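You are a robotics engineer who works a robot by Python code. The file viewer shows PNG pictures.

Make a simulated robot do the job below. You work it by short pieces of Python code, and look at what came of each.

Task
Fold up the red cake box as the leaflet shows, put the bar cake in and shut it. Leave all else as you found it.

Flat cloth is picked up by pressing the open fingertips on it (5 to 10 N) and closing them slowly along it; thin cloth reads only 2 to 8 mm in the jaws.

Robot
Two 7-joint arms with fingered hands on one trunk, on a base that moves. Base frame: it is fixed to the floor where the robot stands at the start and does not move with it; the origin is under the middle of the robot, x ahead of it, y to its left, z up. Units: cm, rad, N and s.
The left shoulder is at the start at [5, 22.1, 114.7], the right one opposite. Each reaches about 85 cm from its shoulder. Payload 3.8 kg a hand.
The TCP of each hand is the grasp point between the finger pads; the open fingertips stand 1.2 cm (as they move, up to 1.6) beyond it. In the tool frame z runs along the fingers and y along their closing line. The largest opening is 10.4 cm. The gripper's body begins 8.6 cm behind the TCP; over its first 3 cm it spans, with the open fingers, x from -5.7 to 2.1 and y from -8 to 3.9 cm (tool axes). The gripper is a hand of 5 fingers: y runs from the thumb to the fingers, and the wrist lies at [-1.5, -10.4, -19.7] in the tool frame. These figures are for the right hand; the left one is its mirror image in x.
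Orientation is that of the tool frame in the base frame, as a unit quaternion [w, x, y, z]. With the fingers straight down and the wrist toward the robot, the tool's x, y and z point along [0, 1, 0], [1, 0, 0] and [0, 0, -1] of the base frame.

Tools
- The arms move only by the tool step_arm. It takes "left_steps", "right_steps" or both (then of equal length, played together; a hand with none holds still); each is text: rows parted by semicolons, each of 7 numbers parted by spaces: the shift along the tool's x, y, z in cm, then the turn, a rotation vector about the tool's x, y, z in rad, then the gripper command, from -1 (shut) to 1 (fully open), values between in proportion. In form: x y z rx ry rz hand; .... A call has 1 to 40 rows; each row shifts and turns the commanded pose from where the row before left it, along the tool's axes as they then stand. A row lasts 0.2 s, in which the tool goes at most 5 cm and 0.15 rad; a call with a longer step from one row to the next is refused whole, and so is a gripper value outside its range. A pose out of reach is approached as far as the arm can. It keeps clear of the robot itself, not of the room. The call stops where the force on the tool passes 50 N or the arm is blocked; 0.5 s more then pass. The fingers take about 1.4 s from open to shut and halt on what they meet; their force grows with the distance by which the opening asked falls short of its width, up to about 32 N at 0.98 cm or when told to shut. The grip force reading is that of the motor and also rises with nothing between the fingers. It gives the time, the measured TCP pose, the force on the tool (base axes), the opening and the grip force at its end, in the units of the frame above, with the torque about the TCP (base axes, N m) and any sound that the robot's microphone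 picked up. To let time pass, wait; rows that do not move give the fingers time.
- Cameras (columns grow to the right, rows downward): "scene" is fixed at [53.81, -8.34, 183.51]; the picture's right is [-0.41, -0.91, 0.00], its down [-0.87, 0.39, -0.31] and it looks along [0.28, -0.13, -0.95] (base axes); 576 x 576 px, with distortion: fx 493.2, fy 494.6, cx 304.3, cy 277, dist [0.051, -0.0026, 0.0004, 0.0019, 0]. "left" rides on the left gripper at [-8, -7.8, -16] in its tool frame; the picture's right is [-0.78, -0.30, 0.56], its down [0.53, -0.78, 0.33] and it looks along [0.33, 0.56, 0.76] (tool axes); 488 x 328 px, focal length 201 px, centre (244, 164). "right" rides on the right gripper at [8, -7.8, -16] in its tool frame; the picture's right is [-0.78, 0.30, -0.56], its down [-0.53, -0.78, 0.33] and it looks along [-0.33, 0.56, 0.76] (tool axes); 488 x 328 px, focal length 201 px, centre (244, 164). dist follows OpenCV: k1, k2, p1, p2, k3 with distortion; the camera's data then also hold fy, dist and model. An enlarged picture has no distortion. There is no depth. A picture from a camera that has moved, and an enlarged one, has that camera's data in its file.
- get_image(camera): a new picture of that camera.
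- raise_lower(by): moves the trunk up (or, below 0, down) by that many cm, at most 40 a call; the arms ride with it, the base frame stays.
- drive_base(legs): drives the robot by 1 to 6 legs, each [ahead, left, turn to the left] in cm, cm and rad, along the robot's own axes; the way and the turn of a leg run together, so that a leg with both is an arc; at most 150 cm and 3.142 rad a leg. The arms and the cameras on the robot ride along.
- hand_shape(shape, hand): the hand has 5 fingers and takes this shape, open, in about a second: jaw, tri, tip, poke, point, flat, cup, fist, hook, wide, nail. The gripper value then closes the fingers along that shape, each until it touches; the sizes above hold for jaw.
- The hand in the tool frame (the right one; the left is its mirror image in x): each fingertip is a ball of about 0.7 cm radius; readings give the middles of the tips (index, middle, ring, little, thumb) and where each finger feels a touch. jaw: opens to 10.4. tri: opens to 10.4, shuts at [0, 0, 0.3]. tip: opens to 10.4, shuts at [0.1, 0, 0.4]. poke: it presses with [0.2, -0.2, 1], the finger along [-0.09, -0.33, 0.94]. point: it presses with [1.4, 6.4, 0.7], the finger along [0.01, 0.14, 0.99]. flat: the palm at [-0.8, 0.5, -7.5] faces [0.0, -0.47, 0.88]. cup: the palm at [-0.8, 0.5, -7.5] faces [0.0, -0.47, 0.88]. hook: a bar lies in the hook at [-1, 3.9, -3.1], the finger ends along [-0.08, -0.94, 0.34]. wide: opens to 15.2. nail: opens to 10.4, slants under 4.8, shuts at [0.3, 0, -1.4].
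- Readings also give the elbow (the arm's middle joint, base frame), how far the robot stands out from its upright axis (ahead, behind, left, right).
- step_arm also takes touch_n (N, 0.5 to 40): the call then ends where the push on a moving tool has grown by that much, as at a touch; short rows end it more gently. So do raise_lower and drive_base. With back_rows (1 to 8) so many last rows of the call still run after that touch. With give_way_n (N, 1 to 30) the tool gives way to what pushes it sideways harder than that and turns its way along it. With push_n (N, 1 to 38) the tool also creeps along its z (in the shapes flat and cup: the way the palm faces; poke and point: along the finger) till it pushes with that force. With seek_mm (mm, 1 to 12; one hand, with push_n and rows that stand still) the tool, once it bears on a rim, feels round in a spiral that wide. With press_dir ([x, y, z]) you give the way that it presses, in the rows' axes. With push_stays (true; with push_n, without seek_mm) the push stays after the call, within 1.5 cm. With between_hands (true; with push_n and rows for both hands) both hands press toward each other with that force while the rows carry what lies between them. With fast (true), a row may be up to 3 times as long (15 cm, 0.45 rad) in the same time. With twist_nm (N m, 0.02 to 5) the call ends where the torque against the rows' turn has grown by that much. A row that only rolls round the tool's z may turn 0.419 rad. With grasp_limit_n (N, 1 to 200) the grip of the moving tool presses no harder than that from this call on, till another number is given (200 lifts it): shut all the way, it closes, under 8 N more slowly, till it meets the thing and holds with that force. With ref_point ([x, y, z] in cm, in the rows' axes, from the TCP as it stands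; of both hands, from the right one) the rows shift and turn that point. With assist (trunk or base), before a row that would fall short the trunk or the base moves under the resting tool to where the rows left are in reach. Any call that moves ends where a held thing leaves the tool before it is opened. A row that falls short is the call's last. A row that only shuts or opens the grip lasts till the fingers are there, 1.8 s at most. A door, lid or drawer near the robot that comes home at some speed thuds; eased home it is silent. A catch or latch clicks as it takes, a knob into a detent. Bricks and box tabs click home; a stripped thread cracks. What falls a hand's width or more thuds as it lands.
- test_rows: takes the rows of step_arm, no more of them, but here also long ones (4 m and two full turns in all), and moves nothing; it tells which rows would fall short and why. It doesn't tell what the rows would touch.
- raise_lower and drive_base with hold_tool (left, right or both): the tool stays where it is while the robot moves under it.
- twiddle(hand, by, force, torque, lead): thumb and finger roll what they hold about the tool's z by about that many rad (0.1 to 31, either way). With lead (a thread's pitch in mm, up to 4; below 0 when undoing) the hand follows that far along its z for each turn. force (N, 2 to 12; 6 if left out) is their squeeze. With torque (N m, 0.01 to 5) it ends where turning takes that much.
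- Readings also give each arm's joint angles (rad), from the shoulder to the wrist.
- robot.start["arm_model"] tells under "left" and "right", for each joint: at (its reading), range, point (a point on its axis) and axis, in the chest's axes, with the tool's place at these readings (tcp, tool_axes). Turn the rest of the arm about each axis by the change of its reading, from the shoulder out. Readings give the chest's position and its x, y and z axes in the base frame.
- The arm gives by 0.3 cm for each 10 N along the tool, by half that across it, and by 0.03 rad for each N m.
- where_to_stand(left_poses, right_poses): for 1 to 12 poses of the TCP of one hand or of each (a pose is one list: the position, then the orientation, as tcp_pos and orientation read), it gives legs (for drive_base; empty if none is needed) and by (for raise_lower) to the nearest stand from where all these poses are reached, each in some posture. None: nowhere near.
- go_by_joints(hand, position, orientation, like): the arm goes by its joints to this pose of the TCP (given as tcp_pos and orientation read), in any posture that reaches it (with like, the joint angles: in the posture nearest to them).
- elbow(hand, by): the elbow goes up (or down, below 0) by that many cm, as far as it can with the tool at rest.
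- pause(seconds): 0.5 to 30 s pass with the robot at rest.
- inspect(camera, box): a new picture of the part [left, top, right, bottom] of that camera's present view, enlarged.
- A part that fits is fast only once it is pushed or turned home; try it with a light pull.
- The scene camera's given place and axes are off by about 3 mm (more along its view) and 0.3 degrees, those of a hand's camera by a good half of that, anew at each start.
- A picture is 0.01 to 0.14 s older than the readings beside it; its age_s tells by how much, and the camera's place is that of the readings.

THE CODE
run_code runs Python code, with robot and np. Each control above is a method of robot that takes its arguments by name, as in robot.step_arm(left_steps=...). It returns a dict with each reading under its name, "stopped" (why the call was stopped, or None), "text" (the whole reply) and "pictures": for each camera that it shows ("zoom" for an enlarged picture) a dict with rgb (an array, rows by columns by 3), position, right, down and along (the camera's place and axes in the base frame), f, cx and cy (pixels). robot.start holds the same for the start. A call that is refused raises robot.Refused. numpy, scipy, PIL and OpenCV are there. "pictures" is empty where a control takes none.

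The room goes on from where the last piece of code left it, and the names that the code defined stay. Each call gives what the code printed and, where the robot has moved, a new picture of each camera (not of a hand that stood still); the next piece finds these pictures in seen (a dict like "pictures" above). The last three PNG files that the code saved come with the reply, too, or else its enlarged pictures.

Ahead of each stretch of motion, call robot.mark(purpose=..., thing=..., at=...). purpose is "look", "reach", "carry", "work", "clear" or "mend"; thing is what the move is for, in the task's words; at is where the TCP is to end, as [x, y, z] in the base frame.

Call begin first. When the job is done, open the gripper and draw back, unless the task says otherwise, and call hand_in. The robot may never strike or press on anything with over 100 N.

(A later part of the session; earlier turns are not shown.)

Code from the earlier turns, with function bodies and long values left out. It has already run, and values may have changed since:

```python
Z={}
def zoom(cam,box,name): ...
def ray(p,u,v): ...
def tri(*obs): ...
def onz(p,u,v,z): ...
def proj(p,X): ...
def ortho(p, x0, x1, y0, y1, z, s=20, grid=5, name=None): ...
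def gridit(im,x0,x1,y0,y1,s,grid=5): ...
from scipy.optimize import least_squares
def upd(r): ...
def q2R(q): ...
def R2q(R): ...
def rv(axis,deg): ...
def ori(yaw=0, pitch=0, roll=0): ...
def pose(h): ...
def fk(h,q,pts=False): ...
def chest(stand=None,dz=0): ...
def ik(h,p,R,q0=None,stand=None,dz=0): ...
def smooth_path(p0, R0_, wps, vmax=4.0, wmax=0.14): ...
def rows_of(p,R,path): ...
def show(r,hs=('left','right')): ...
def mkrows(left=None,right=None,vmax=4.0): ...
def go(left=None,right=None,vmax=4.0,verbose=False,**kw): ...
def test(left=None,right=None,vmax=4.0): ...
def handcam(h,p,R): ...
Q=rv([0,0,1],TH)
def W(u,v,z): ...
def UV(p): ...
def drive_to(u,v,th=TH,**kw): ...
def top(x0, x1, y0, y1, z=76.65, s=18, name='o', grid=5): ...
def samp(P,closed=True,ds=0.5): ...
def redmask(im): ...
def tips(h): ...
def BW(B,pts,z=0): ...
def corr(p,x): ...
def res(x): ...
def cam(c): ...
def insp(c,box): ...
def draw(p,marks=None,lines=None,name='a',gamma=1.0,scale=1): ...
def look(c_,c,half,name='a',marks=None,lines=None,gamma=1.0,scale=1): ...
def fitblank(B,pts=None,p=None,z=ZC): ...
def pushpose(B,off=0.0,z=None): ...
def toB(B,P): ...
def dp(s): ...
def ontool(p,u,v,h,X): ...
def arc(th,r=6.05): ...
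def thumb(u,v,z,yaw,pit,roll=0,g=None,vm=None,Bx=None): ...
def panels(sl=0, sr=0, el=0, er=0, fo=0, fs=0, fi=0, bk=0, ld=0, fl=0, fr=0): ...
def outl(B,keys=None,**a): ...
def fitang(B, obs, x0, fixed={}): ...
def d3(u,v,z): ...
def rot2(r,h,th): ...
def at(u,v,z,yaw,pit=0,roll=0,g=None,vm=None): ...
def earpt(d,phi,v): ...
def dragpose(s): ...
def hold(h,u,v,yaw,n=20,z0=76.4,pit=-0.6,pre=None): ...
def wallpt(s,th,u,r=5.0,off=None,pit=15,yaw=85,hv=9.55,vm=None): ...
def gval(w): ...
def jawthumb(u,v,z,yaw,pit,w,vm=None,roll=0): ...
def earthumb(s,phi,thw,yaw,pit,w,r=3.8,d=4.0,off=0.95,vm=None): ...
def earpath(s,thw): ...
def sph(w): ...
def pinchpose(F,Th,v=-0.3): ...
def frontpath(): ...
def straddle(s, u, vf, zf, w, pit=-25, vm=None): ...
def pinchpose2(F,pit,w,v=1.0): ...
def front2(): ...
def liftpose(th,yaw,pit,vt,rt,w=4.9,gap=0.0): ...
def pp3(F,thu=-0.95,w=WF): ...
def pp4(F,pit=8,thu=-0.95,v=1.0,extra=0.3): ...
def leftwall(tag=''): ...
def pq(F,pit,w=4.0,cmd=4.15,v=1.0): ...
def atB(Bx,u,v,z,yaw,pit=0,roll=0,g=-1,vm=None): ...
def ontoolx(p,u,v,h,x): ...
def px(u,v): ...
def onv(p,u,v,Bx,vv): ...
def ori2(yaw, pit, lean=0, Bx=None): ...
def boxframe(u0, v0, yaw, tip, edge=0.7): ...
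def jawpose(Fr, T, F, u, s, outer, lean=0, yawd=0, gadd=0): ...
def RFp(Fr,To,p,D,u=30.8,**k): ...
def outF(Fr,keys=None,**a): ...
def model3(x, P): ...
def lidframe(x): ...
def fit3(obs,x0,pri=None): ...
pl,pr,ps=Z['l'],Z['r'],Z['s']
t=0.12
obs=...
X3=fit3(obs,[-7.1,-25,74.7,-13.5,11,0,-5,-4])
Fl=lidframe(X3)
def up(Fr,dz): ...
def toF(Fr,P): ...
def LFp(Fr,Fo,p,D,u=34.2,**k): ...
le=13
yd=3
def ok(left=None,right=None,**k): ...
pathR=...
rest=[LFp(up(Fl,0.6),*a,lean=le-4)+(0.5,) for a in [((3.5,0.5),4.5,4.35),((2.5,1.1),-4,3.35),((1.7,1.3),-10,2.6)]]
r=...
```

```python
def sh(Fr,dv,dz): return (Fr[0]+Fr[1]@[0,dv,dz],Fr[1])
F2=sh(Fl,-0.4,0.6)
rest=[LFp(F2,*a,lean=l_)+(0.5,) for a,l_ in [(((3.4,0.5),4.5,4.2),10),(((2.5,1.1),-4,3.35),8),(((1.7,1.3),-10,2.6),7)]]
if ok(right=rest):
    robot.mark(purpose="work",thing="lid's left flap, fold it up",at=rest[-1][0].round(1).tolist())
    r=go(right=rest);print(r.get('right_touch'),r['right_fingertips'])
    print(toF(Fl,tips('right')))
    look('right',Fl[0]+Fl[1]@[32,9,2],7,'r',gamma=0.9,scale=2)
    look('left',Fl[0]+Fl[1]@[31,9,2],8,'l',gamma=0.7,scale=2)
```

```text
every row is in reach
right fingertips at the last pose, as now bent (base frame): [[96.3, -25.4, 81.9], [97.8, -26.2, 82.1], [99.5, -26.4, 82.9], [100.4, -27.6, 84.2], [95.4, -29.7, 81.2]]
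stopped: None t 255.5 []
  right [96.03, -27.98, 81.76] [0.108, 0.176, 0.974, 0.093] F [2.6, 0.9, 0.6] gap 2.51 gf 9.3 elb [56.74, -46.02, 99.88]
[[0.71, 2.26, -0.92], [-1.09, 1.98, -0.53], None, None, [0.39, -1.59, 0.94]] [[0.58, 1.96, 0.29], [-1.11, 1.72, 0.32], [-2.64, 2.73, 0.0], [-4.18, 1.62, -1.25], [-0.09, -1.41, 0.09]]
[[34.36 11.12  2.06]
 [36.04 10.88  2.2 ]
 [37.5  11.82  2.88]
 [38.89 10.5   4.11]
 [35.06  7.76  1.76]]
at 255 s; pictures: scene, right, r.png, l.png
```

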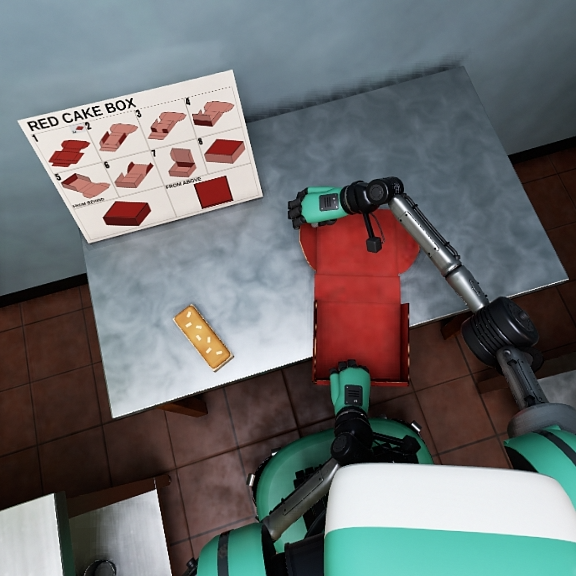

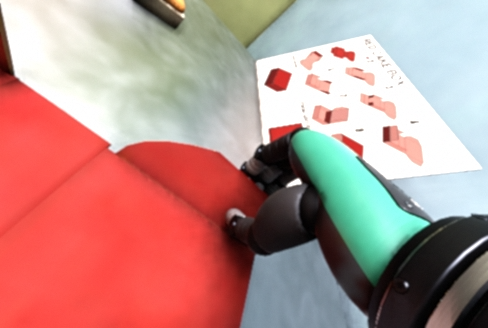

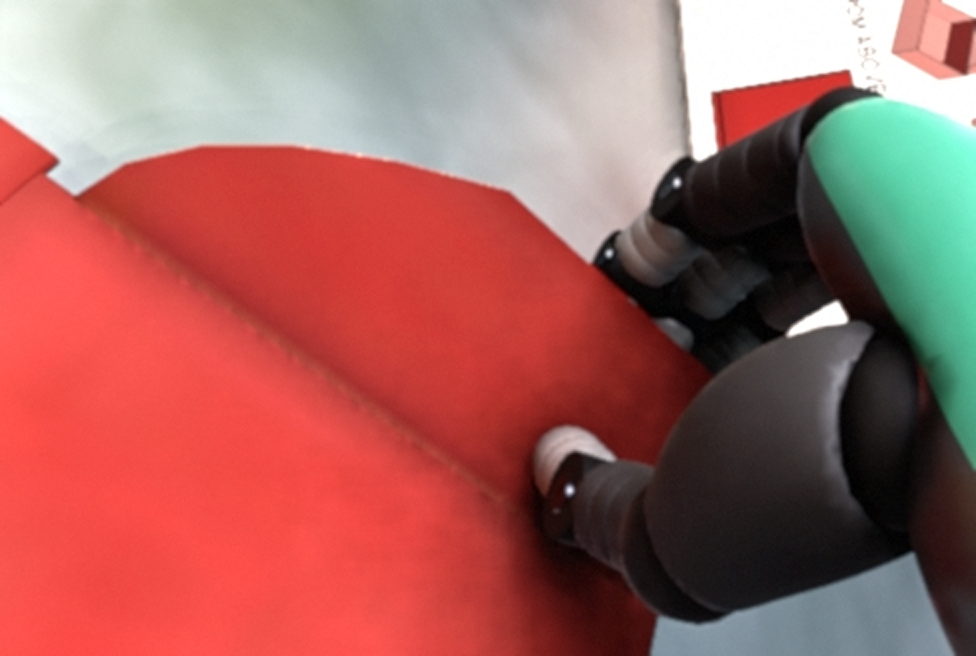

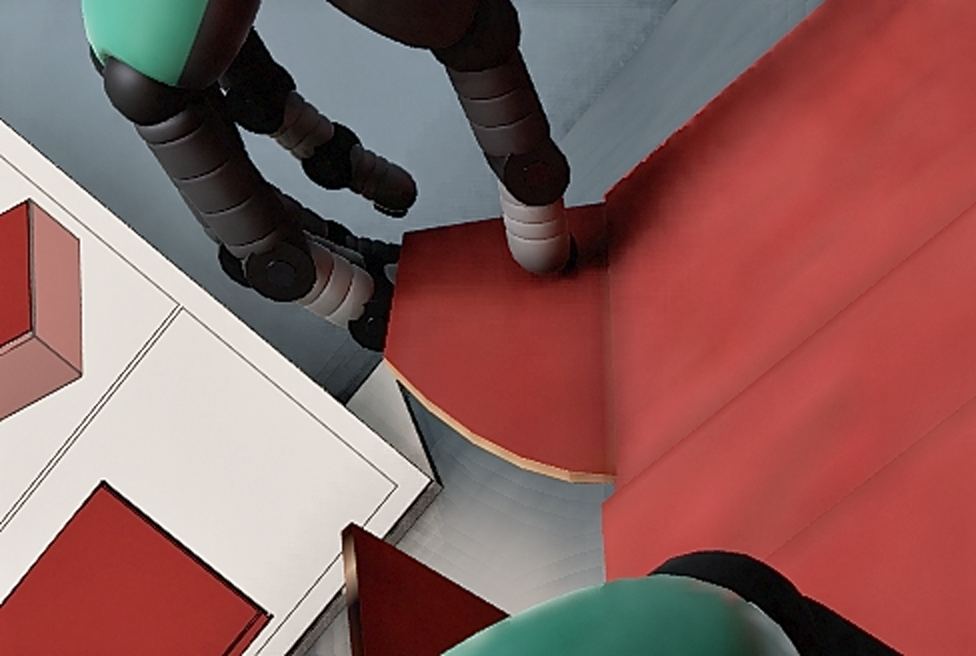

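```python
pl,pr=Z['l'],Z['r']
look('left',Fl[0]+Fl[1]@[24,-6,0],11,'l2',gamma=0.7,scale=2)
look('scene',Fl[0]+Fl[1]@[30,-1,0],16,'s',gamma=0.8,scale=2)
```

```text
at 255 s; pictures: l2.png, s.png
```

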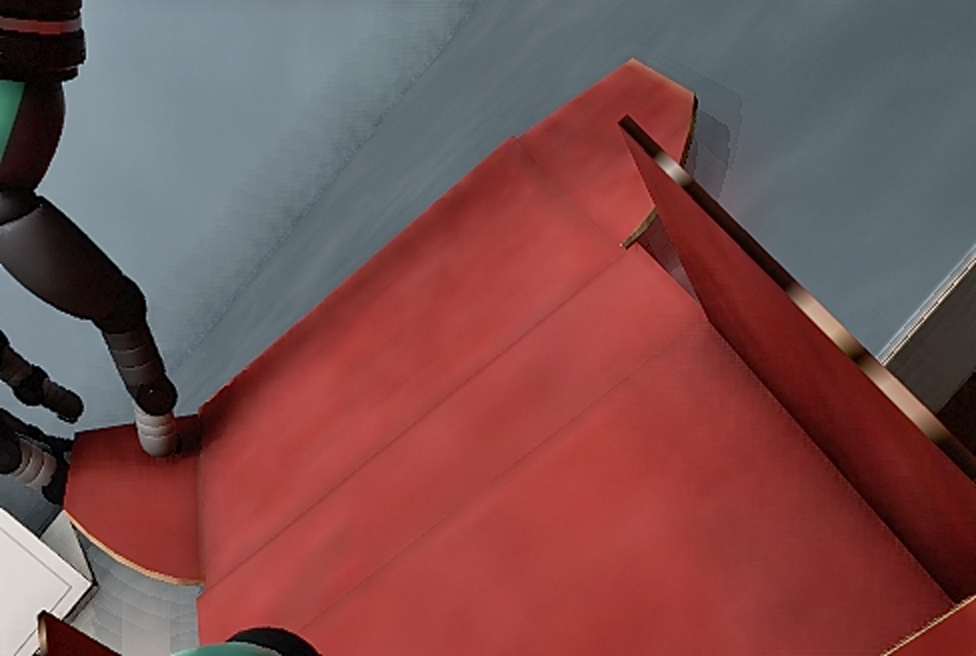

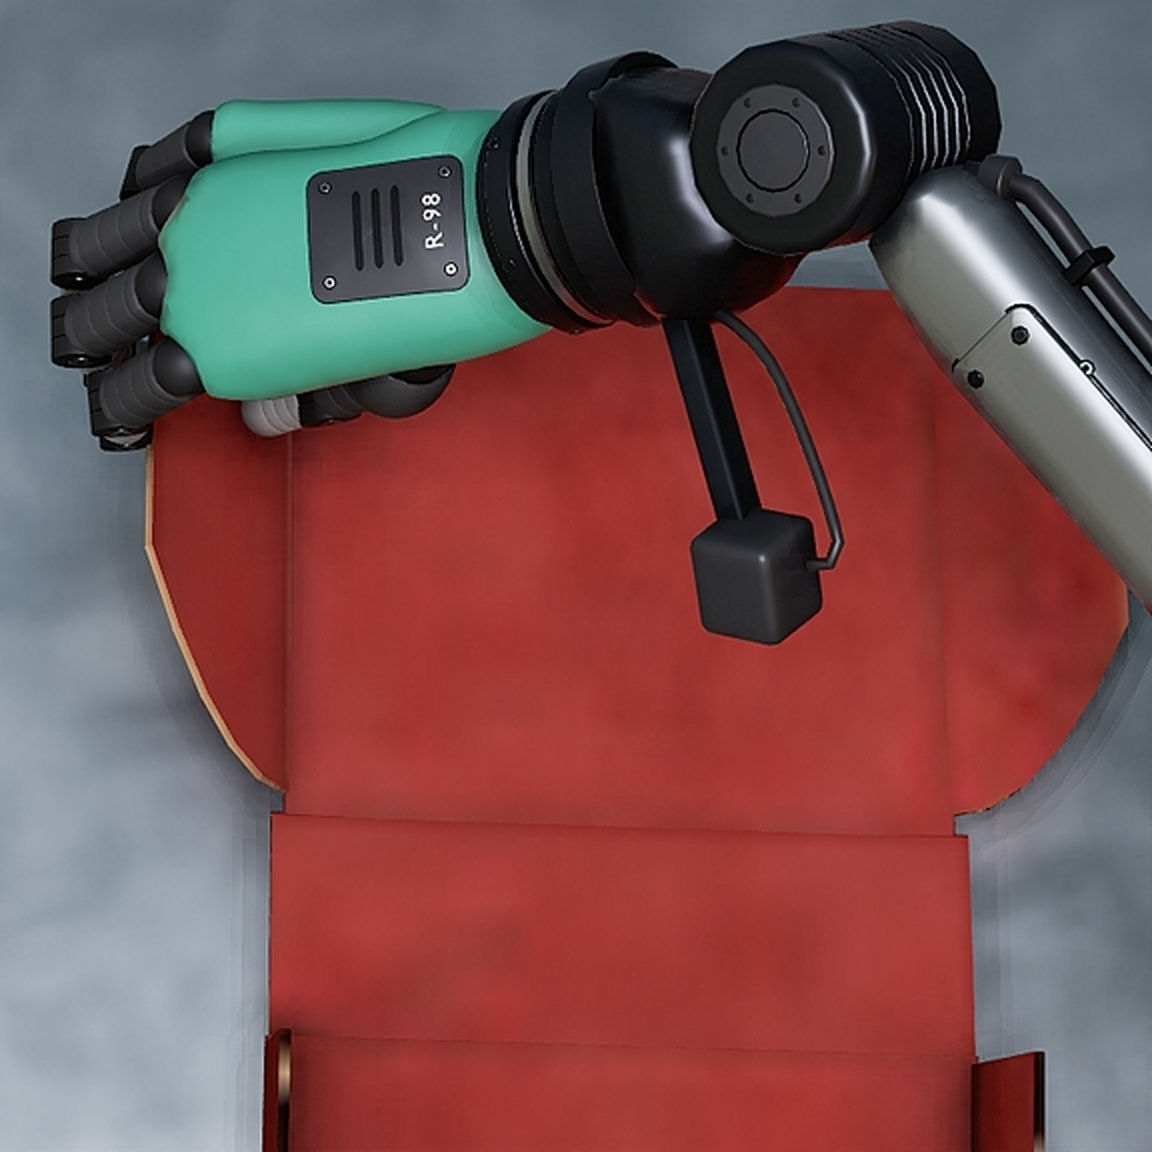

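```python
_m3=model3
def model3(x,P):
    P=np.array(P,float)
    if len(x)>8 and P[0]>23.5 and abs(P[1])>9.25:
        s=np.sign(P[1]);a=x[8] if s>0 else x[9];P=rv([s,0,0],a)@(P-[0,9.2*s,0])+[0,9.2*s,0]
    return _m3(x,P)
def fit3(obs,x0,pri=None):
    x0=np.array(x0,float);pri=np.array([.1,.1,.3,.05,.03,.1,.02,.02,.003,.01][:len(x0)]) if pri is None else np.array(pri)
    def f(x):
        out=[]
        for p,uv,P,w in obs:
            X=model3(x,P);out+=list(w*(proj(p,X)[0]-px(*uv))/p['f']*((X-p['position'])@p['along']))
        return np.r_[out,(x-x0)*pri]
    s=least_squares(f,x0);print(s.x.round(2),'res',s.fun[:-len(x0)].round(2));return s.x
p2,ps=Z['l2'],Z['s']
obs=[(pl,(384,356),(29.65,14.36,t),1),(pl,(403,233),(36.62,14.36,t),1),(pl,(606,196),(39.35,9.2,t),1),(pl,(616,482),(23.85,9.2,t),1),
(p2,(632,59),(36.62,-14.36,t),1),(p2,(694,95),(29.65,-14.36,t),1),(p2,(513,136),(39.35,-9.2,t),1),(p2,(619,122),(16.9,-9.4,6.05),1),(p2,(708,318),(17.15,-9.45,t),1),(p2,(40,613),(16.9,9.6,6.05),1),
(ps,(150,545),(29.65,14.36,0),1),(ps,(272,813),(23.23,9.55,t),1),(ps,(968,837),(23.23,-9.55,t),1),(ps,(1128,622),(29.65,-14.36,t),1),(ps,(285,1030),(16.9,9.55,6.05),1),(ps,(1038,1052),(16.9,-9.55,6.05),1),
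(pr,(58,160),(23.23,9.55,t),.5),(pr,(511,191),(29.65,14.36,t),.5)]
X3=fit3(obs,list(X3)+[40,0]);Fl=lidframe(X3)
for P in [(17.15,0,0),(23.23,0,0),(34.6,9.2,0),(30.8,-14.36,0),(39.35,-5,0)]: print(P,UV(model3(X3,P)).round(2))
print(toF(Fl,tips('right')))
```

```text
[ -7.26 -24.96  74.3  -18.29  12.44   4.3   -8.86  -1.79  40.3    0.17] res [ 0.04  0.03  0.06  0.02 -0.07  0.   -0.07 -0.05  0.04 -0.    0.   -0.05
 -0.01 -0.03 -0.11  0.1  -0.12 -0.06  0.05  0.    0.12 -0.01  0.07 -0.01
 -0.08 -0.02 -0.09  0.01  0.21 -0.01 -0.12  0.   -0.1  -0.09 -0.16 -0.01]
(17.15, 0, 0) [  8.64 -30.22  77.99]
(23.23, 0, 0) [ 14.43 -32.06  78.37]
(34.6, 9.2, 0) [ 28.   -26.72  79.41]
(30.8, -14.36, 0) [ 17.37 -48.    77.58]
(39.35, -5, 0) [ 28.3  -41.66  78.52]
[[33.78 13.51  2.12]
 [35.47 13.38  2.29]
 [36.86 14.43  2.97]
 [38.31 13.23  4.25]
 [34.71 10.2   1.9 ]]
at 255 s; pictures: none, as the robot has not moved
```

```python
def cpose(Fr,s,u,rho,z,pit,lean,g,vm=0.5,yawd=0):
    R=rv([0,1,0],-lean)@ori(90+yawd,pit);tcp=np.array([u,s*(9.2+rho),z])-R@[0,0,0.3]
    return (Fr[0]+Fr[1]@tcp,Fr[1]@R,g,vm)
pR,RR=pose('right');print(toF(Fl,pR+RR@[0,0,0.3]),(Fl[1].T@RR).round(2))
path=[cpose(Fl,1,34.5,2.1,2.8,13,7,gval(1.0),0.35,2),cpose(Fl,1,34.5,1.4,3.4,16,7,gval(0.3),0.35,1),cpose(Fl,1,34.5,0.9,3.7,18,7,-1,0.25,0)]
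if ok(right=path):
    robot.mark(purpose="work",thing="lid's left flap, fold it up",at=path[-1][0].round(1).tolist())
    r=go(right=path,grasp_limit_n=18);print(r.get('right_touch'),r['right_fingertips'])
    print(toF(Fl,tips('right')))
    look('right',Fl[0]+Fl[1]@[32,9,2],7,'r',gamma=0.9,scale=2)
    look('left',Fl[0]+Fl[1]@[31,9,2],8,'l',gamma=0.7,scale=2)
    look('scene',Fl[0]+Fl[1]@[30,-1,0],16,'s',gamma=0.8,scale=2)
```

```text
[[34.52 11.61  1.9 ]] [[-0.99 -0.09  0.13]
 [-0.06  0.98  0.16]
 [-0.14  0.15 -0.98]]
every row is in reach
right fingertips at the last pose, as now bent (base frame): [[95.5, -27.5, 83.8], [96.9, -28.3, 84.0], [98.6, -28.2, 84.9], [99.3, -30.2, 85.8], [94.8, -30.6, 82.9]]
stopped: None t 257.7 []
  right [95.26, -29.42, 83.46] [0.114, 0.199, 0.958, 0.17] F [2.4, 0.4, -0.3] gap 1.4 gf 13.5 elb [54.67, -47.95, 98.11]
[[0.65, 1.74, -0.96], [-1.06, 0.88, -0.07], None, None, [-0.05, -0.42, 0.44]] [[0.64, 1.27, 0.33], [-1.1, 1.08, 0.31], [-2.72, 1.82, -0.08], [-4.3, 1.09, -1.13], [0.07, -0.72, -0.04]]
[[33.8  11.37  4.  ]
 [35.53 11.19  4.17]
 [37.06 11.78  4.96]
 [38.54 10.77  5.92]
 [34.4   9.37  3.82]]
at 258 s; pictures: scene, right, r.png, l.png, s.png
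```

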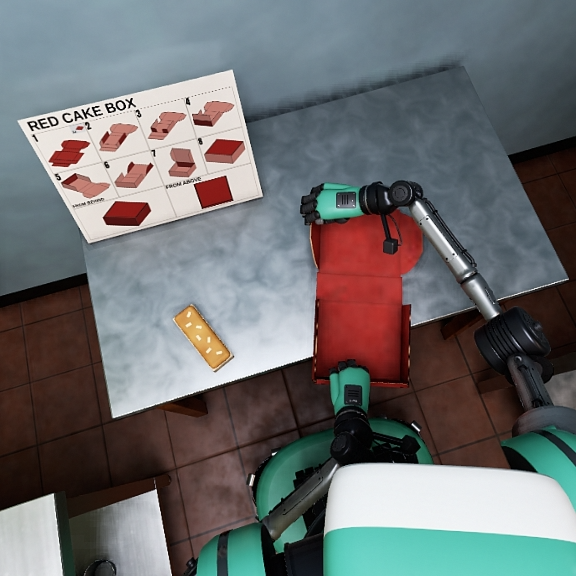

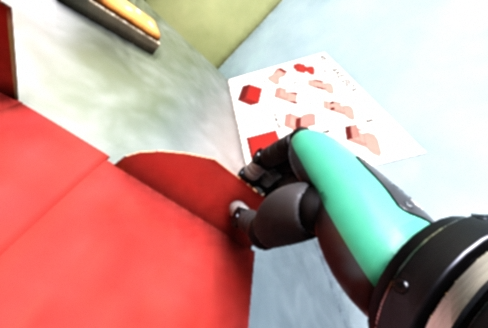

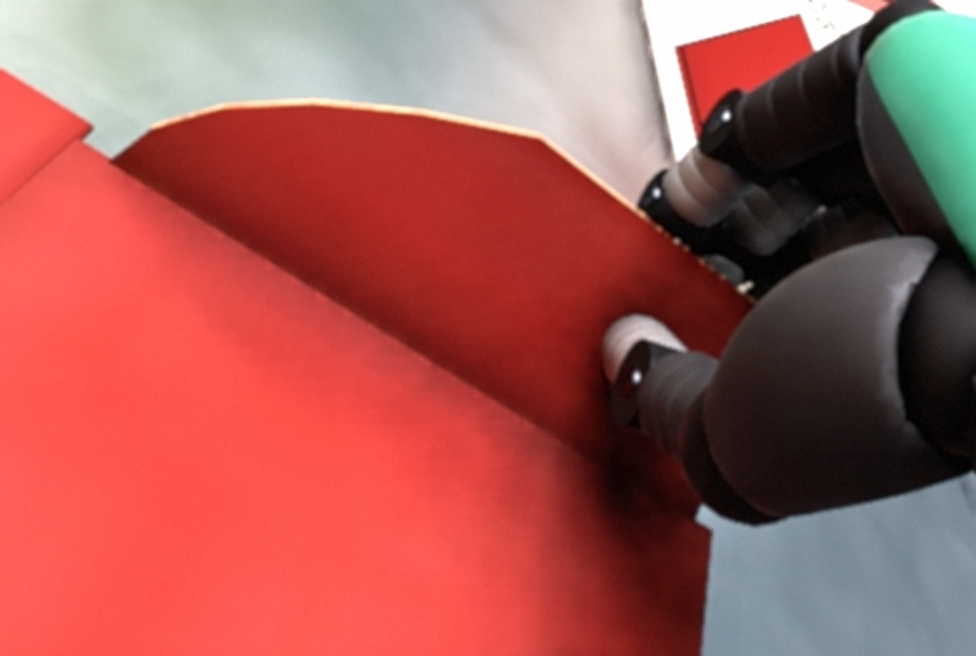

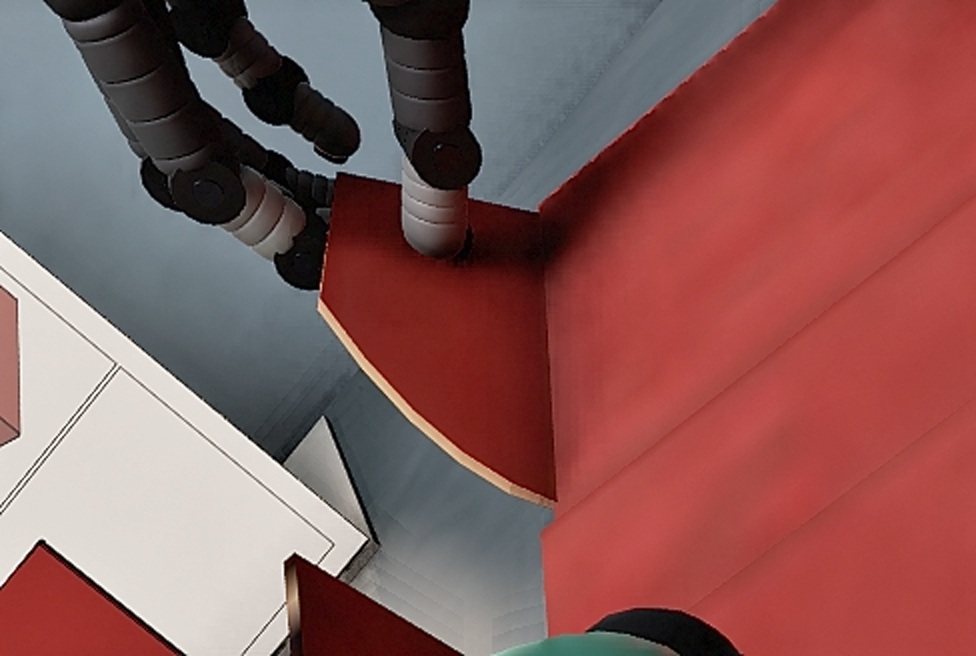

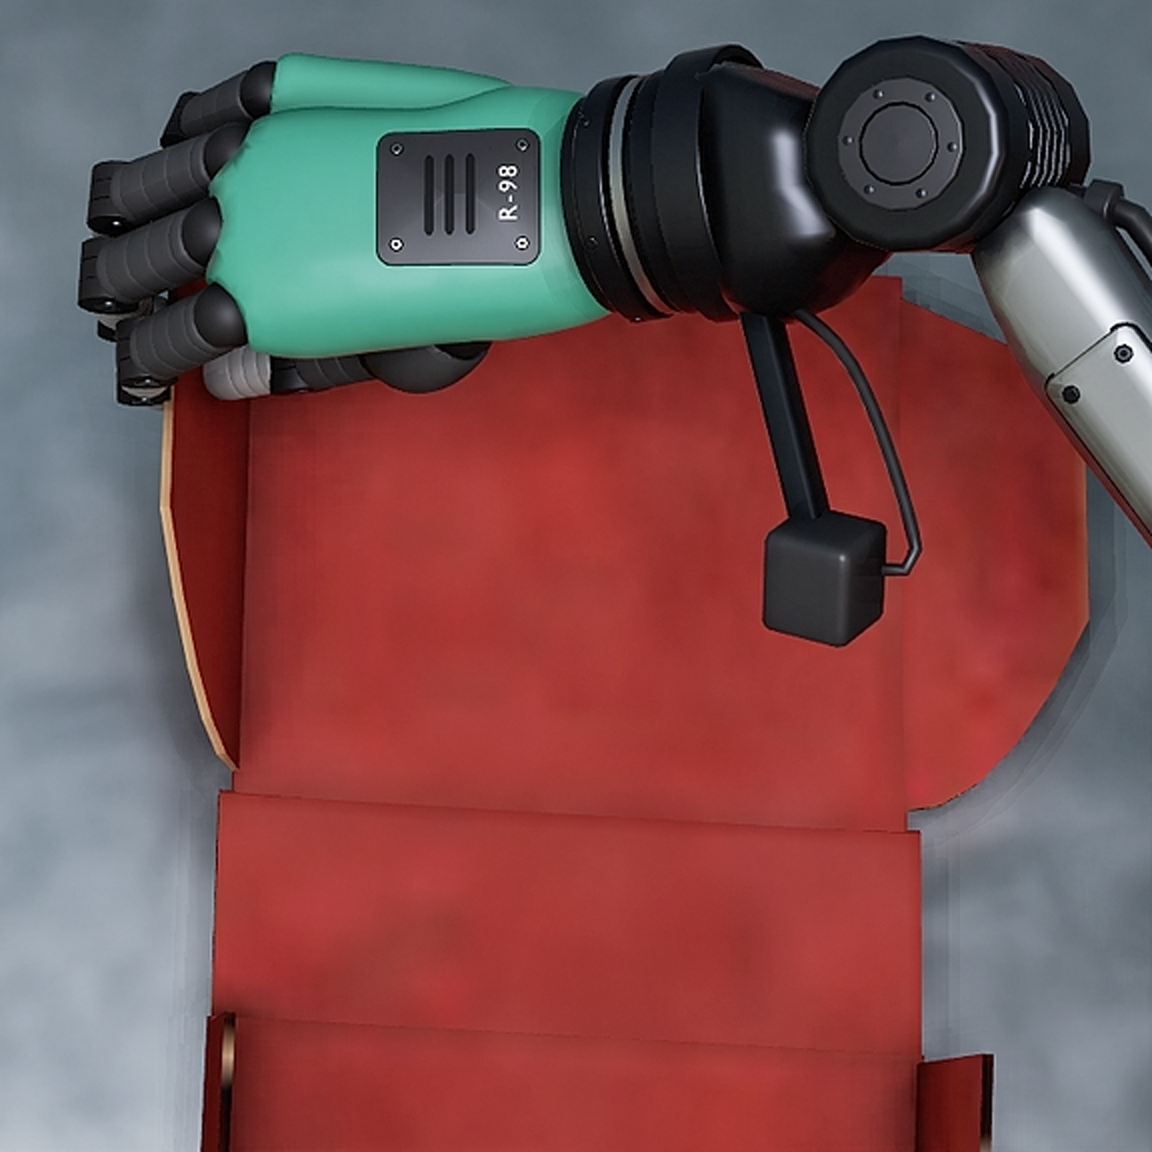

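```python
pl,pr,ps=Z['l'],Z['r'],Z['s']
obs=[(pl,(320,292),(29.65,14.36,t),1),(pl,(337,173),(36.62,14.36,t),1),(pl,(540,205),(39.35,9.2,t),1),(pl,(556,503),(23.85,9.2,t),1),(pl,(287,560),(16.9,9.7,6.05),1),
(ps,(165,508),(29.65,14.36,0),1),(ps,(219,791),(23.23,9.55,t),1),(ps,(920,831),(23.23,-9.55,t),1),(ps,(1089,620),(29.65,-14.36,t),1),(ps,(902,278),(39.35,-9.2,t),1),(ps,(229,1014),(16.9,9.55,6.05),1),(ps,(987,1054),(16.9,-9.55,6.05),1),
(pr,(92,128),(23.23,9.55,t),.5),(pr,(539,138),(29.65,14.36,t),.5)]
X3[8]=60;X3=fit3(obs,X3);Fl=lidframe(X3)
for P in [(34.6,9.2,0),(30.8,-14.36,0),(39.35,-5,0)]: print(P,UV(model3(X3,P)).round(2))
print(toF(Fl,tips('right')))
def rotabout(p,R,o,ax,deg): M=rv(ax,deg);return o+M@(p-o),M@R
pR,RR=pose('right');o=Fl[0]+Fl[1]@[34.5,9.2,0];ax=Fl[1][:,0]
dth=min(24,85-X3[8])
path=[rotabout(pR,RR,o,ax,dth*k/3)+(-1,0.6) for k in (1,2,3)]
if ok(right=path):
    robot.mark(purpose="work",thing="lid's left flap, fold it up",at=path[-1][0].round(1).tolist())
    r=go(right=path);print(r.get('right_touch'),r['right_fingertips'])
    look('left',Fl[0]+Fl[1]@[31,9,2],8,'l',gamma=0.7,scale=2)
    look('scene',Fl[0]+Fl[1]@[30,-1,0],16,'s',gamma=0.8,scale=2)
```

```text
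[ -7.15 -24.89  74.28 -19.87  13.31   4.35  -8.34  -1.36  61.8   -1.92] res [ 0.04  0.16  0.06 -0.02 -0.07 -0.   -0.11  0.04 -0.06  0.06  0.11 -0.07
  0.11 -0.05  0.02 -0.01 -0.03 -0.04  0.05 -0.    0.15 -0.04 -0.14  0.
 -0.08 -0.11 -0.1  -0.02]
(34.6, 9.2, 0) [ 27.95 -27.6   80.16]
(30.8, -14.36, 0) [ 16.78 -48.58  78.01]
(39.35, -5, 0) [ 27.85 -42.56  79.41]
[[33.59 12.15  3.23]
 [35.33 12.01  3.35]
 [36.87 12.64  4.08]
 [38.41 11.67  4.99]
 [34.23 10.16  3.03]]
every row is in reach
right fingertips at the last pose, as now bent (base frame): [[94.5, -29.4, 84.4], [96.0, -30.3, 84.5], [97.4, -30.8, 85.5], [98.2, -32.6, 86.0], [94.5, -31.2, 83.3]]
stopped: None t 258.8 []
  right [94.66, -30.71, 83.74] [0.155, 0.189, 0.901, 0.359] F [-0.2, -0.3, 0.4] gap 1.11 gf 12.2 elb [53.2, -46.47, 95.57]
[[0.68, 1.6, -1.01], [-0.94, 0.59, -0.05], None, None, [-0.03, -0.2, 0.38]] [[0.61, 1.03, 0.3], [-0.93, 0.97, 0.26], [-2.7, 1.68, -0.08], [-4.3, 0.93, -1.19], [-0.03, -0.64, 0.09]]
at 259 s; pictures: scene, right, l.png, s.png
```

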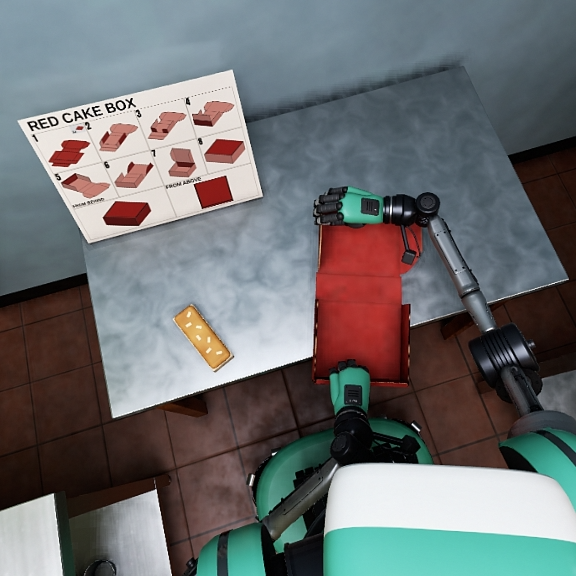

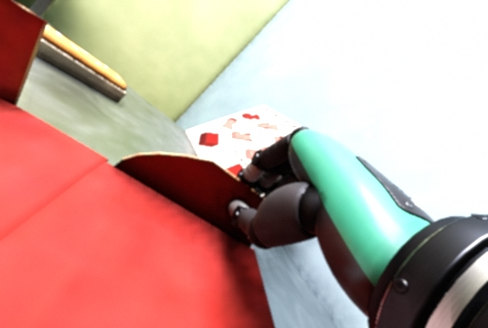

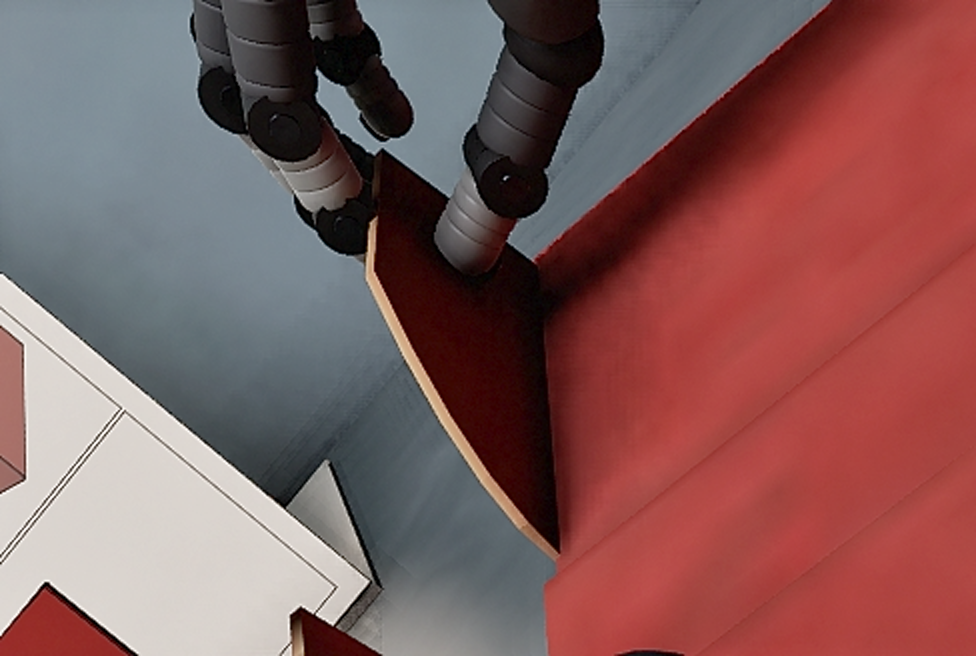

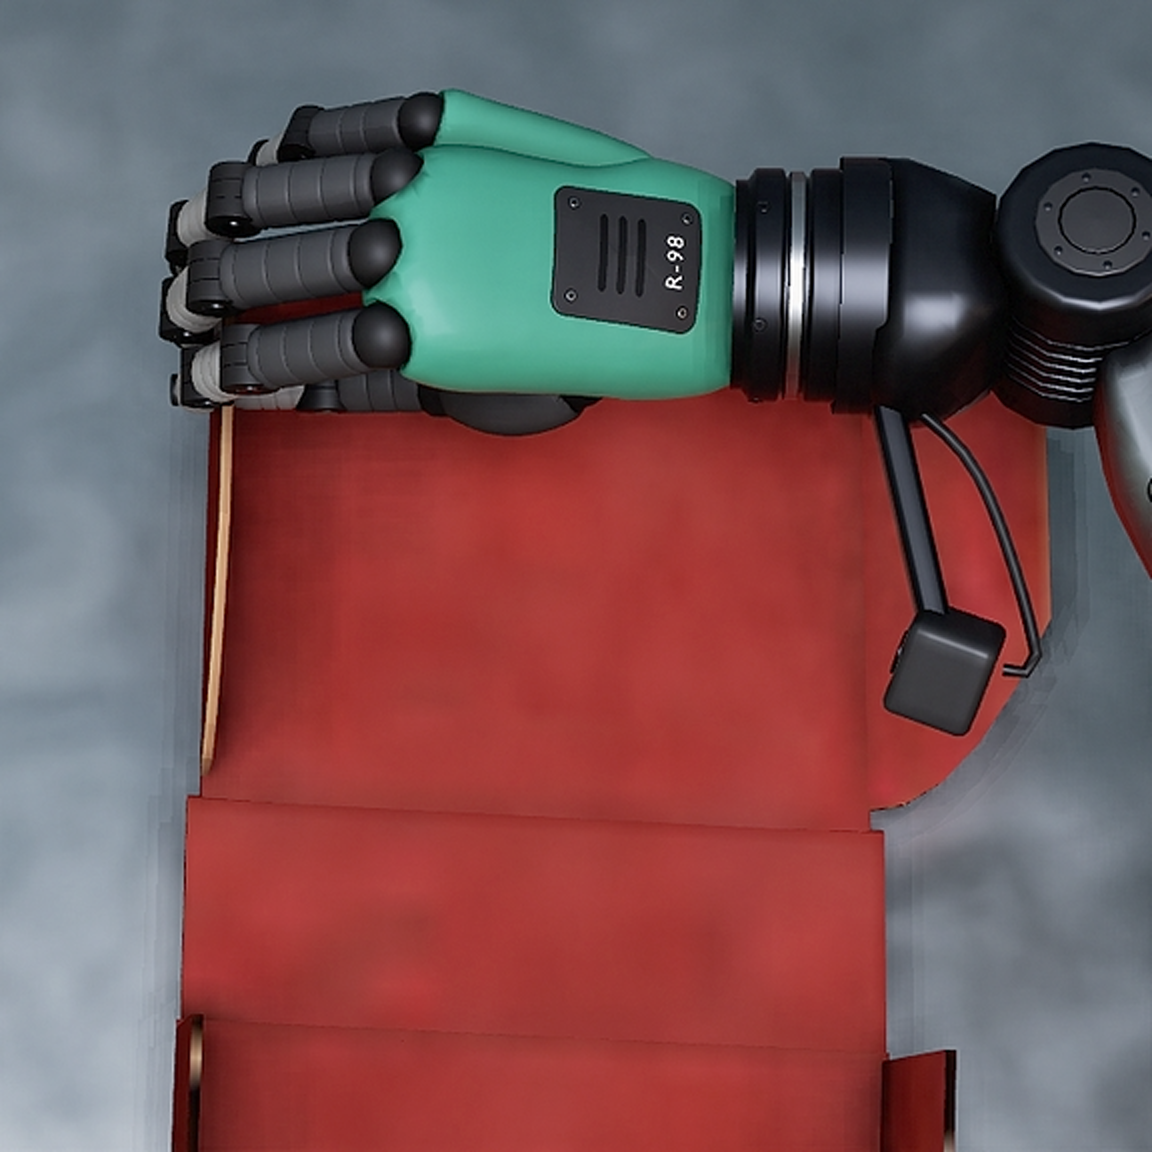

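```python
pR,RR=pose('right');pL,RL=pose('left')
Xe=X3.copy();Xe[3]=-11;Xe[4]=15;Xe[5]=3;Xe[2]=73.95;Fe=lidframe(Xe)
g3=gval(3.3)
dv=Fl[1][:,1]
pathR=[(pR+dv*0.8+[0,0,0.8],RR,gval(5),1.2),(pR+dv*1.2+[0,0,4.5],RR,gval(5),2.0),cpose(Fe,-1,31,-6,9.5,43,8,gval(4),4.5,-5),cpose(Fe,-1,31,6.0,4.5,45,9,g3,3.5,-6)]
pathL=[(pL+[0.002,0,0],RL,-1,0.0007),(pL+[0,0,-0.35],rv([0,0,1],6)@RL,-1,0.07)]
nxt=[cpose(Fe,-1,31,5.3,0.6,45,9,g3,2,-6),cpose(Fe,-1,31,2.5,0.45,45,9,g3,1,-3)]
if ok(left=pathL,right=pathR+nxt):
    robot.mark(purpose="reach",thing="lid's right flap",at=pathR[-1][0].round(1).tolist())
    r=go(left=pathL,right=pathR)
    look('left',Fe[0]+Fe[1]@[24,-3,0],13,'l',gamma=0.7,scale=2)
    look('right',Fe[0]+Fe[1]@[30,-8,0],10,'r',gamma=0.9,scale=2)
    look('scene',Fe[0]+Fe[1]@[28,-1,0],17,'s',gamma=0.8,scale=2)
```

```text
every row is in reach
left fingertips at the last pose, as now bent (base frame): [[61.3, -24.0, 76.9], [62.0, -22.2, 76.9], [62.6, -20.7, 77.2], [62.8, -19.2, 78.4], [59.8, -22.6, 76.7]]
right fingertips at the last pose, as now bent (base frame): [[85.4, -43.4, 80.2], [87.0, -44.0, 80.6], [88.3, -44.4, 81.7], [89.2, -46.1, 82.3], [85.8, -44.9, 79.3]]
stopped: None t 261.3 []
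  left [60.53, -22.89, 77.03] [0.081, 0.824, 0.557, 0.053] F [-0.1, 0.3, 2.0] gap 0.93 gf 12.4 elb [38.26, 14.27, 86.32]
  right [84.4, -48.0, 83.91] [0.197, 0.14, 0.89, 0.387] F [-0.5, -0.8, 0.1] gap 3.28 gf 0.2 elb [46.2, -54.13, 95.31]
at 261 s; pictures: scene, right, left, l.png, r.png, s.png
```

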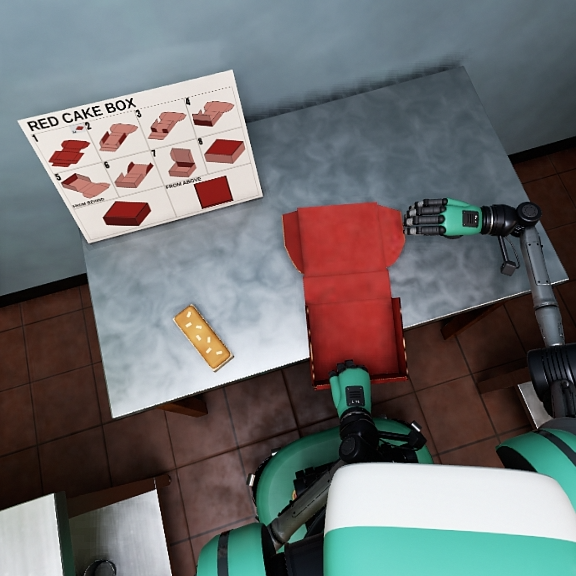

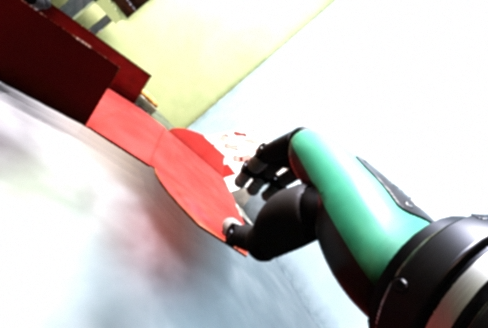

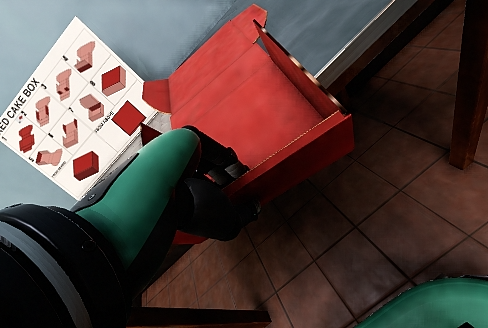

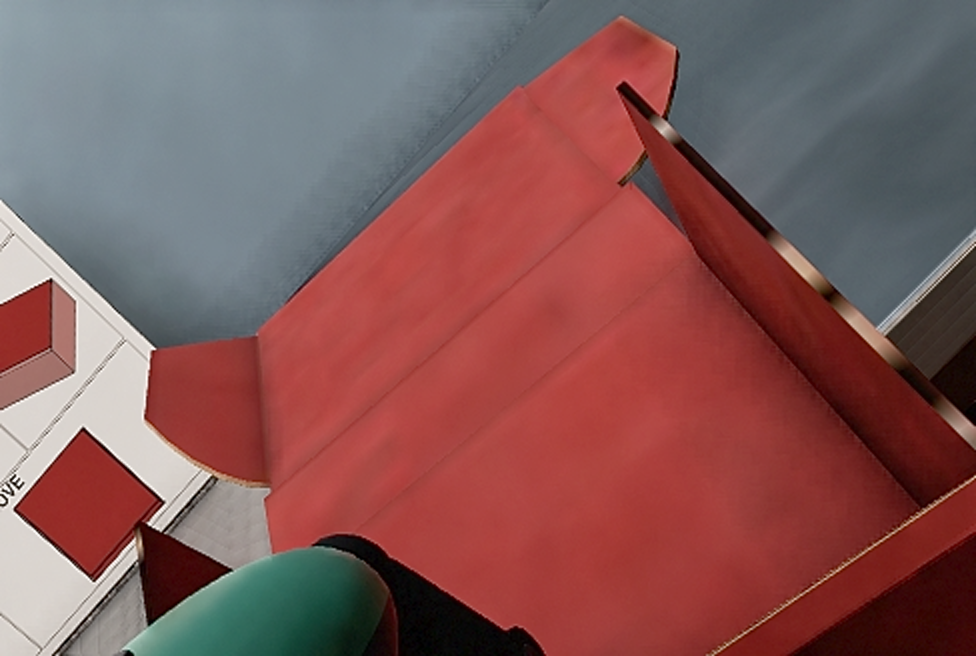

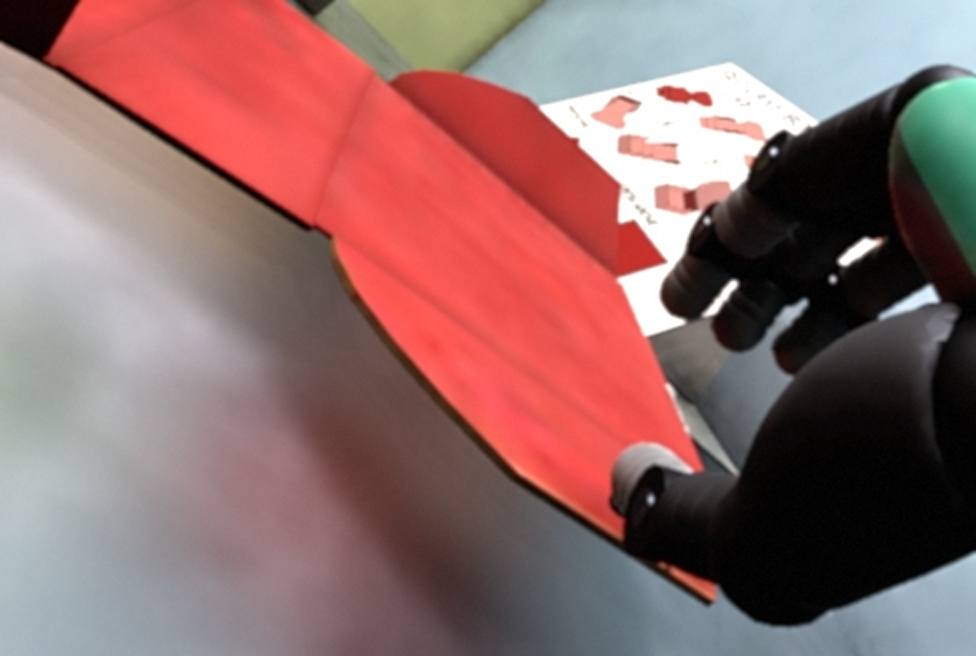

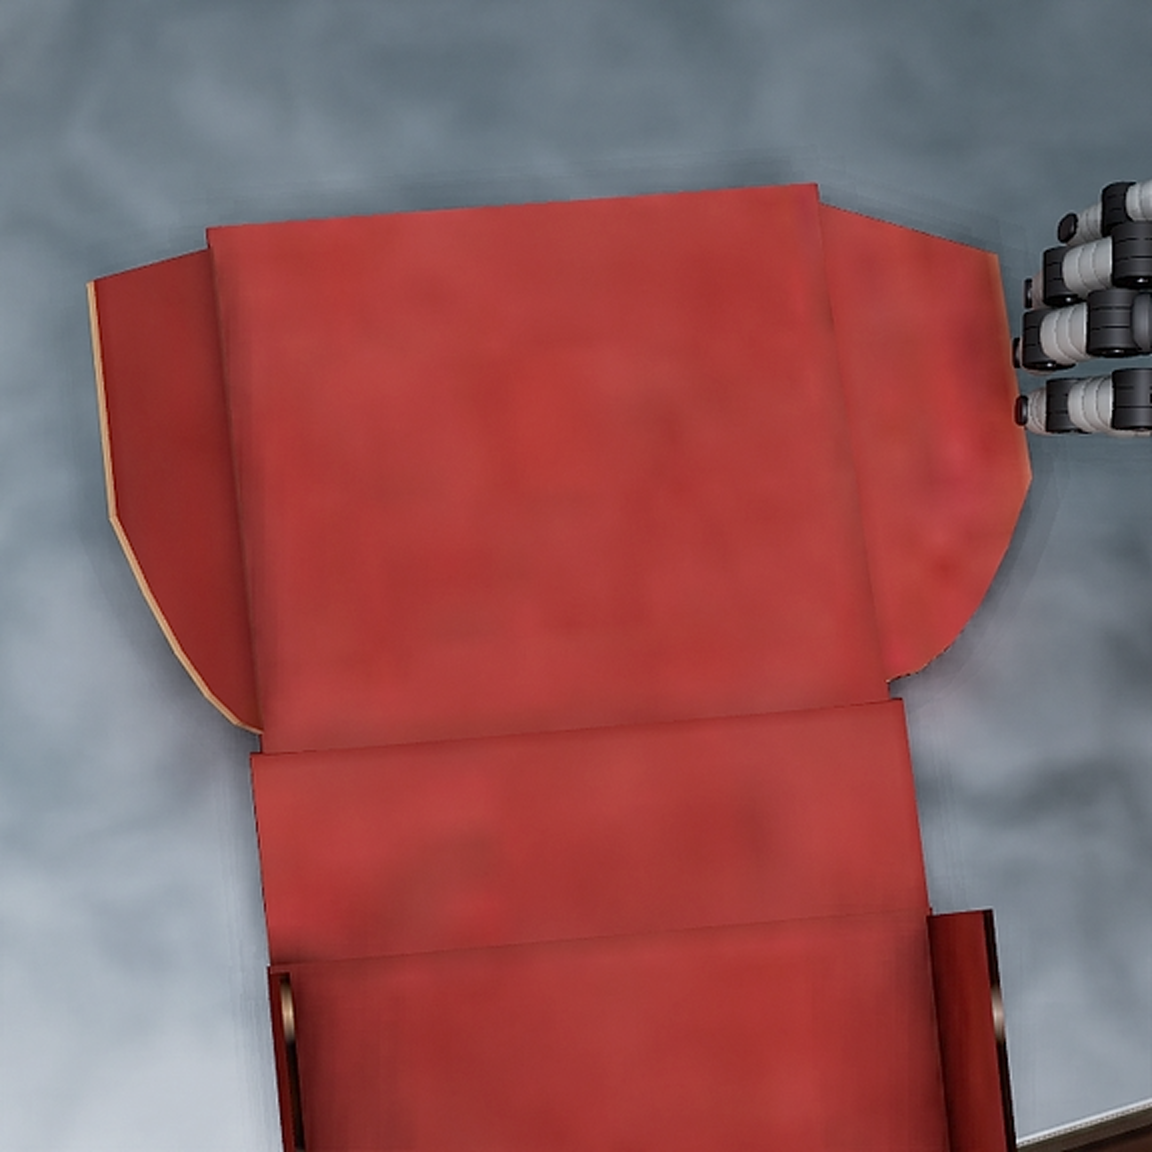

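```python
pl,pr,ps=Z['l'],Z['r'],Z['s']
obs=[(pl,(146,413),(29.65,14.36,t),1),(pl,(152,350),(36.62,14.36,t),1),(pl,(257,333),(39.35,9.2,t),1),(pl,(622,15),(36.62,-14.36,t),1),(pl,(677,49),(29.65,-14.36,t),1),(pl,(521,87),(39.35,-9.2,t),1),(pl,(616,88),(16.9,-9.4,6.05),1),(pl,(137,527),(16.9,9.7,6.05),1),
(ps,(112,517),(29.65,14.36,0),1),(ps,(91,282),(36.62,14.36,0),1),(ps,(207,229),(39.35,9.2,t),1),(ps,(250,755),(23.23,9.55,t),1),(ps,(902,698),(23.23,-9.55,t),1),(ps,(1031,478),(29.65,-14.36,t),1),(ps,(998,256),(36.62,-14.36,t),1),(ps,(817,184),(39.35,-9.2,t),1),(ps,(285,972),(16.9,9.55,6.05),1),(ps,(988,910),(16.9,-9.55,6.05),1),
(pr,(315,224),(23.23,-9.55,t),.5),(pr,(518,473),(29.65,-14.36,t),.5),(pr,(713,600),(36.62,-14.36,t),.5)]
Xe[8]=42;X3=fit3(obs,Xe);Fl=lidframe(X3)
for P in [(34.6,9.2,0),(30.8,-14.36,0),(39.35,-5,0)]: print(P,UV(model3(X3,P)).round(2))
print(toF(Fl,tips('right')))
```

```text
[ -6.76 -25.1   73.89 -11.56  16.08   3.12  -8.35  -2.57  43.17   0.1 ] res [-0.01  0.26  0.02  0.07 -0.01 -0.01 -0.06  0.15 -0.09  0.05 -0.11 -0.01
 -0.11  0.14 -0.05 -0.08  0.22 -0.09  0.19 -0.    0.17 -0.06  0.14 -0.1
  0.01 -0.02 -0.01 -0.07 -0.03 -0.01  0.01 -0.02  0.26 -0.01 -0.07  0.01
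 -0.06 -0.18 -0.05 -0.21 -0.08 -0.22]
(34.6, 9.2, 0) [ 28.12 -22.69  80.97]
(30.8, -14.36, 0) [ 20.03 -45.09  79.41]
(39.35, -5, 0) [ 30.13 -37.52  80.66]
[[ 30.19 -13.16   5.86]
 [ 31.87 -13.18   6.1 ]
 [ 33.33 -13.58   6.74]
 [ 34.67 -14.44   7.95]
 [ 31.02 -16.28   2.98]]
at 261 s; pictures: none, as the robot has not moved
```

```python
p1=[cpose(Fl,-1,31,5.6,1.0,45,8,g3,2,-5),cpose(Fl,-1,31,4.3,0.5,45,8,g3,1.4,-3),cpose(Fl,-1,31,2.6,0.5,45,8,g3,0.9,-1),cpose(Fl,-1,31,2.5,0.9,44,8,-1,0.1,0)]
def arcR(Fr,p,R,degs,u=31):
    o=Fr[0]+Fr[1]@[u,-9.2,0];return [rotabout(p,R,o,Fr[1][:,0],-d)+(-1,0.8) for d in degs]
p2_=arcR(up(Fl,0.3),p1[-1][0],p1[-1][1],[14,28,42,56,70])
if ok(right=p1+p2_):
    robot.mark(purpose="reach",thing="lid's right flap",at=p1[-1][0].round(1).tolist())
    r=go(right=p1,grasp_limit_n=16);print(r.get('right_touch'),r['right_fingertips'])
    tt=r.get('right_touch')
    if tt and tt[4] is not None and not r['stopped']:
        robot.mark(purpose="work",thing="lid's right flap, fold it up",at=p2_[2][0].round(1).tolist())
        r=go(right=p2_[:3]);print(r.get('right_touch'),r['right_fingertips'])
    look('left',Fl[0]+Fl[1]@[26,-3,0],13,'l',gamma=0.7,scale=2)
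    look('right',Fl[0]+Fl[1]@[29,-9,1],7,'r',gamma=0.9,scale=2)
    look('scene',Fl[0]+Fl[1]@[28,-1,0],17,'s',gamma=0.8,scale=2)
```

```text
every row is in reach
right fingertips at the last pose, as now bent (base frame): [[86.3, -40.5, 81.2], [87.9, -40.9, 81.3], [89.5, -40.9, 81.9], [91.0, -40.6, 83.1], [85.8, -44.7, 83.2]]
stopped: None t 263.9 []
  right [85.63, -44.98, 80.29] [0.171, 0.103, 0.906, 0.373] F [0.6, 0.2, 0.5] gap 1.4 gf 11.3 elb [50.48, -52.02, 96.79]
[[0.49, 0.75, 0.95], None, None, None, [0.02, -1.88, -1.2]] [[0.58, 1.15, 0.47], [-1.11, 1.44, 0.38], [-2.71, 0.39, -0.01], [-4.26, 0.46, -1.24], [-0.01, -2.02, 0.33]]
stopped: None t 265.6 []
  right [86.11, -43.76, 82.3] [0.1, 0.112, 0.988, 0.025] F [-1.8, 1.9, -0.4] gap 0.91 gf 15.9 elb [48.53, -56.14, 98.78]
[[0.8, 0.57, 0.66], [-0.65, 0.47, 0.88], None, None, [0.09, -0.84, -1.03]] [[0.8, 0.94, 0.41], [-1.12, 0.72, 0.17], [-2.65, 0.46, 0.03], [-4.3, 0.68, -1.25], [0.17, -0.76, 0.12]]
at 266 s; pictures: scene, right, l.png, r.png, s.png
```

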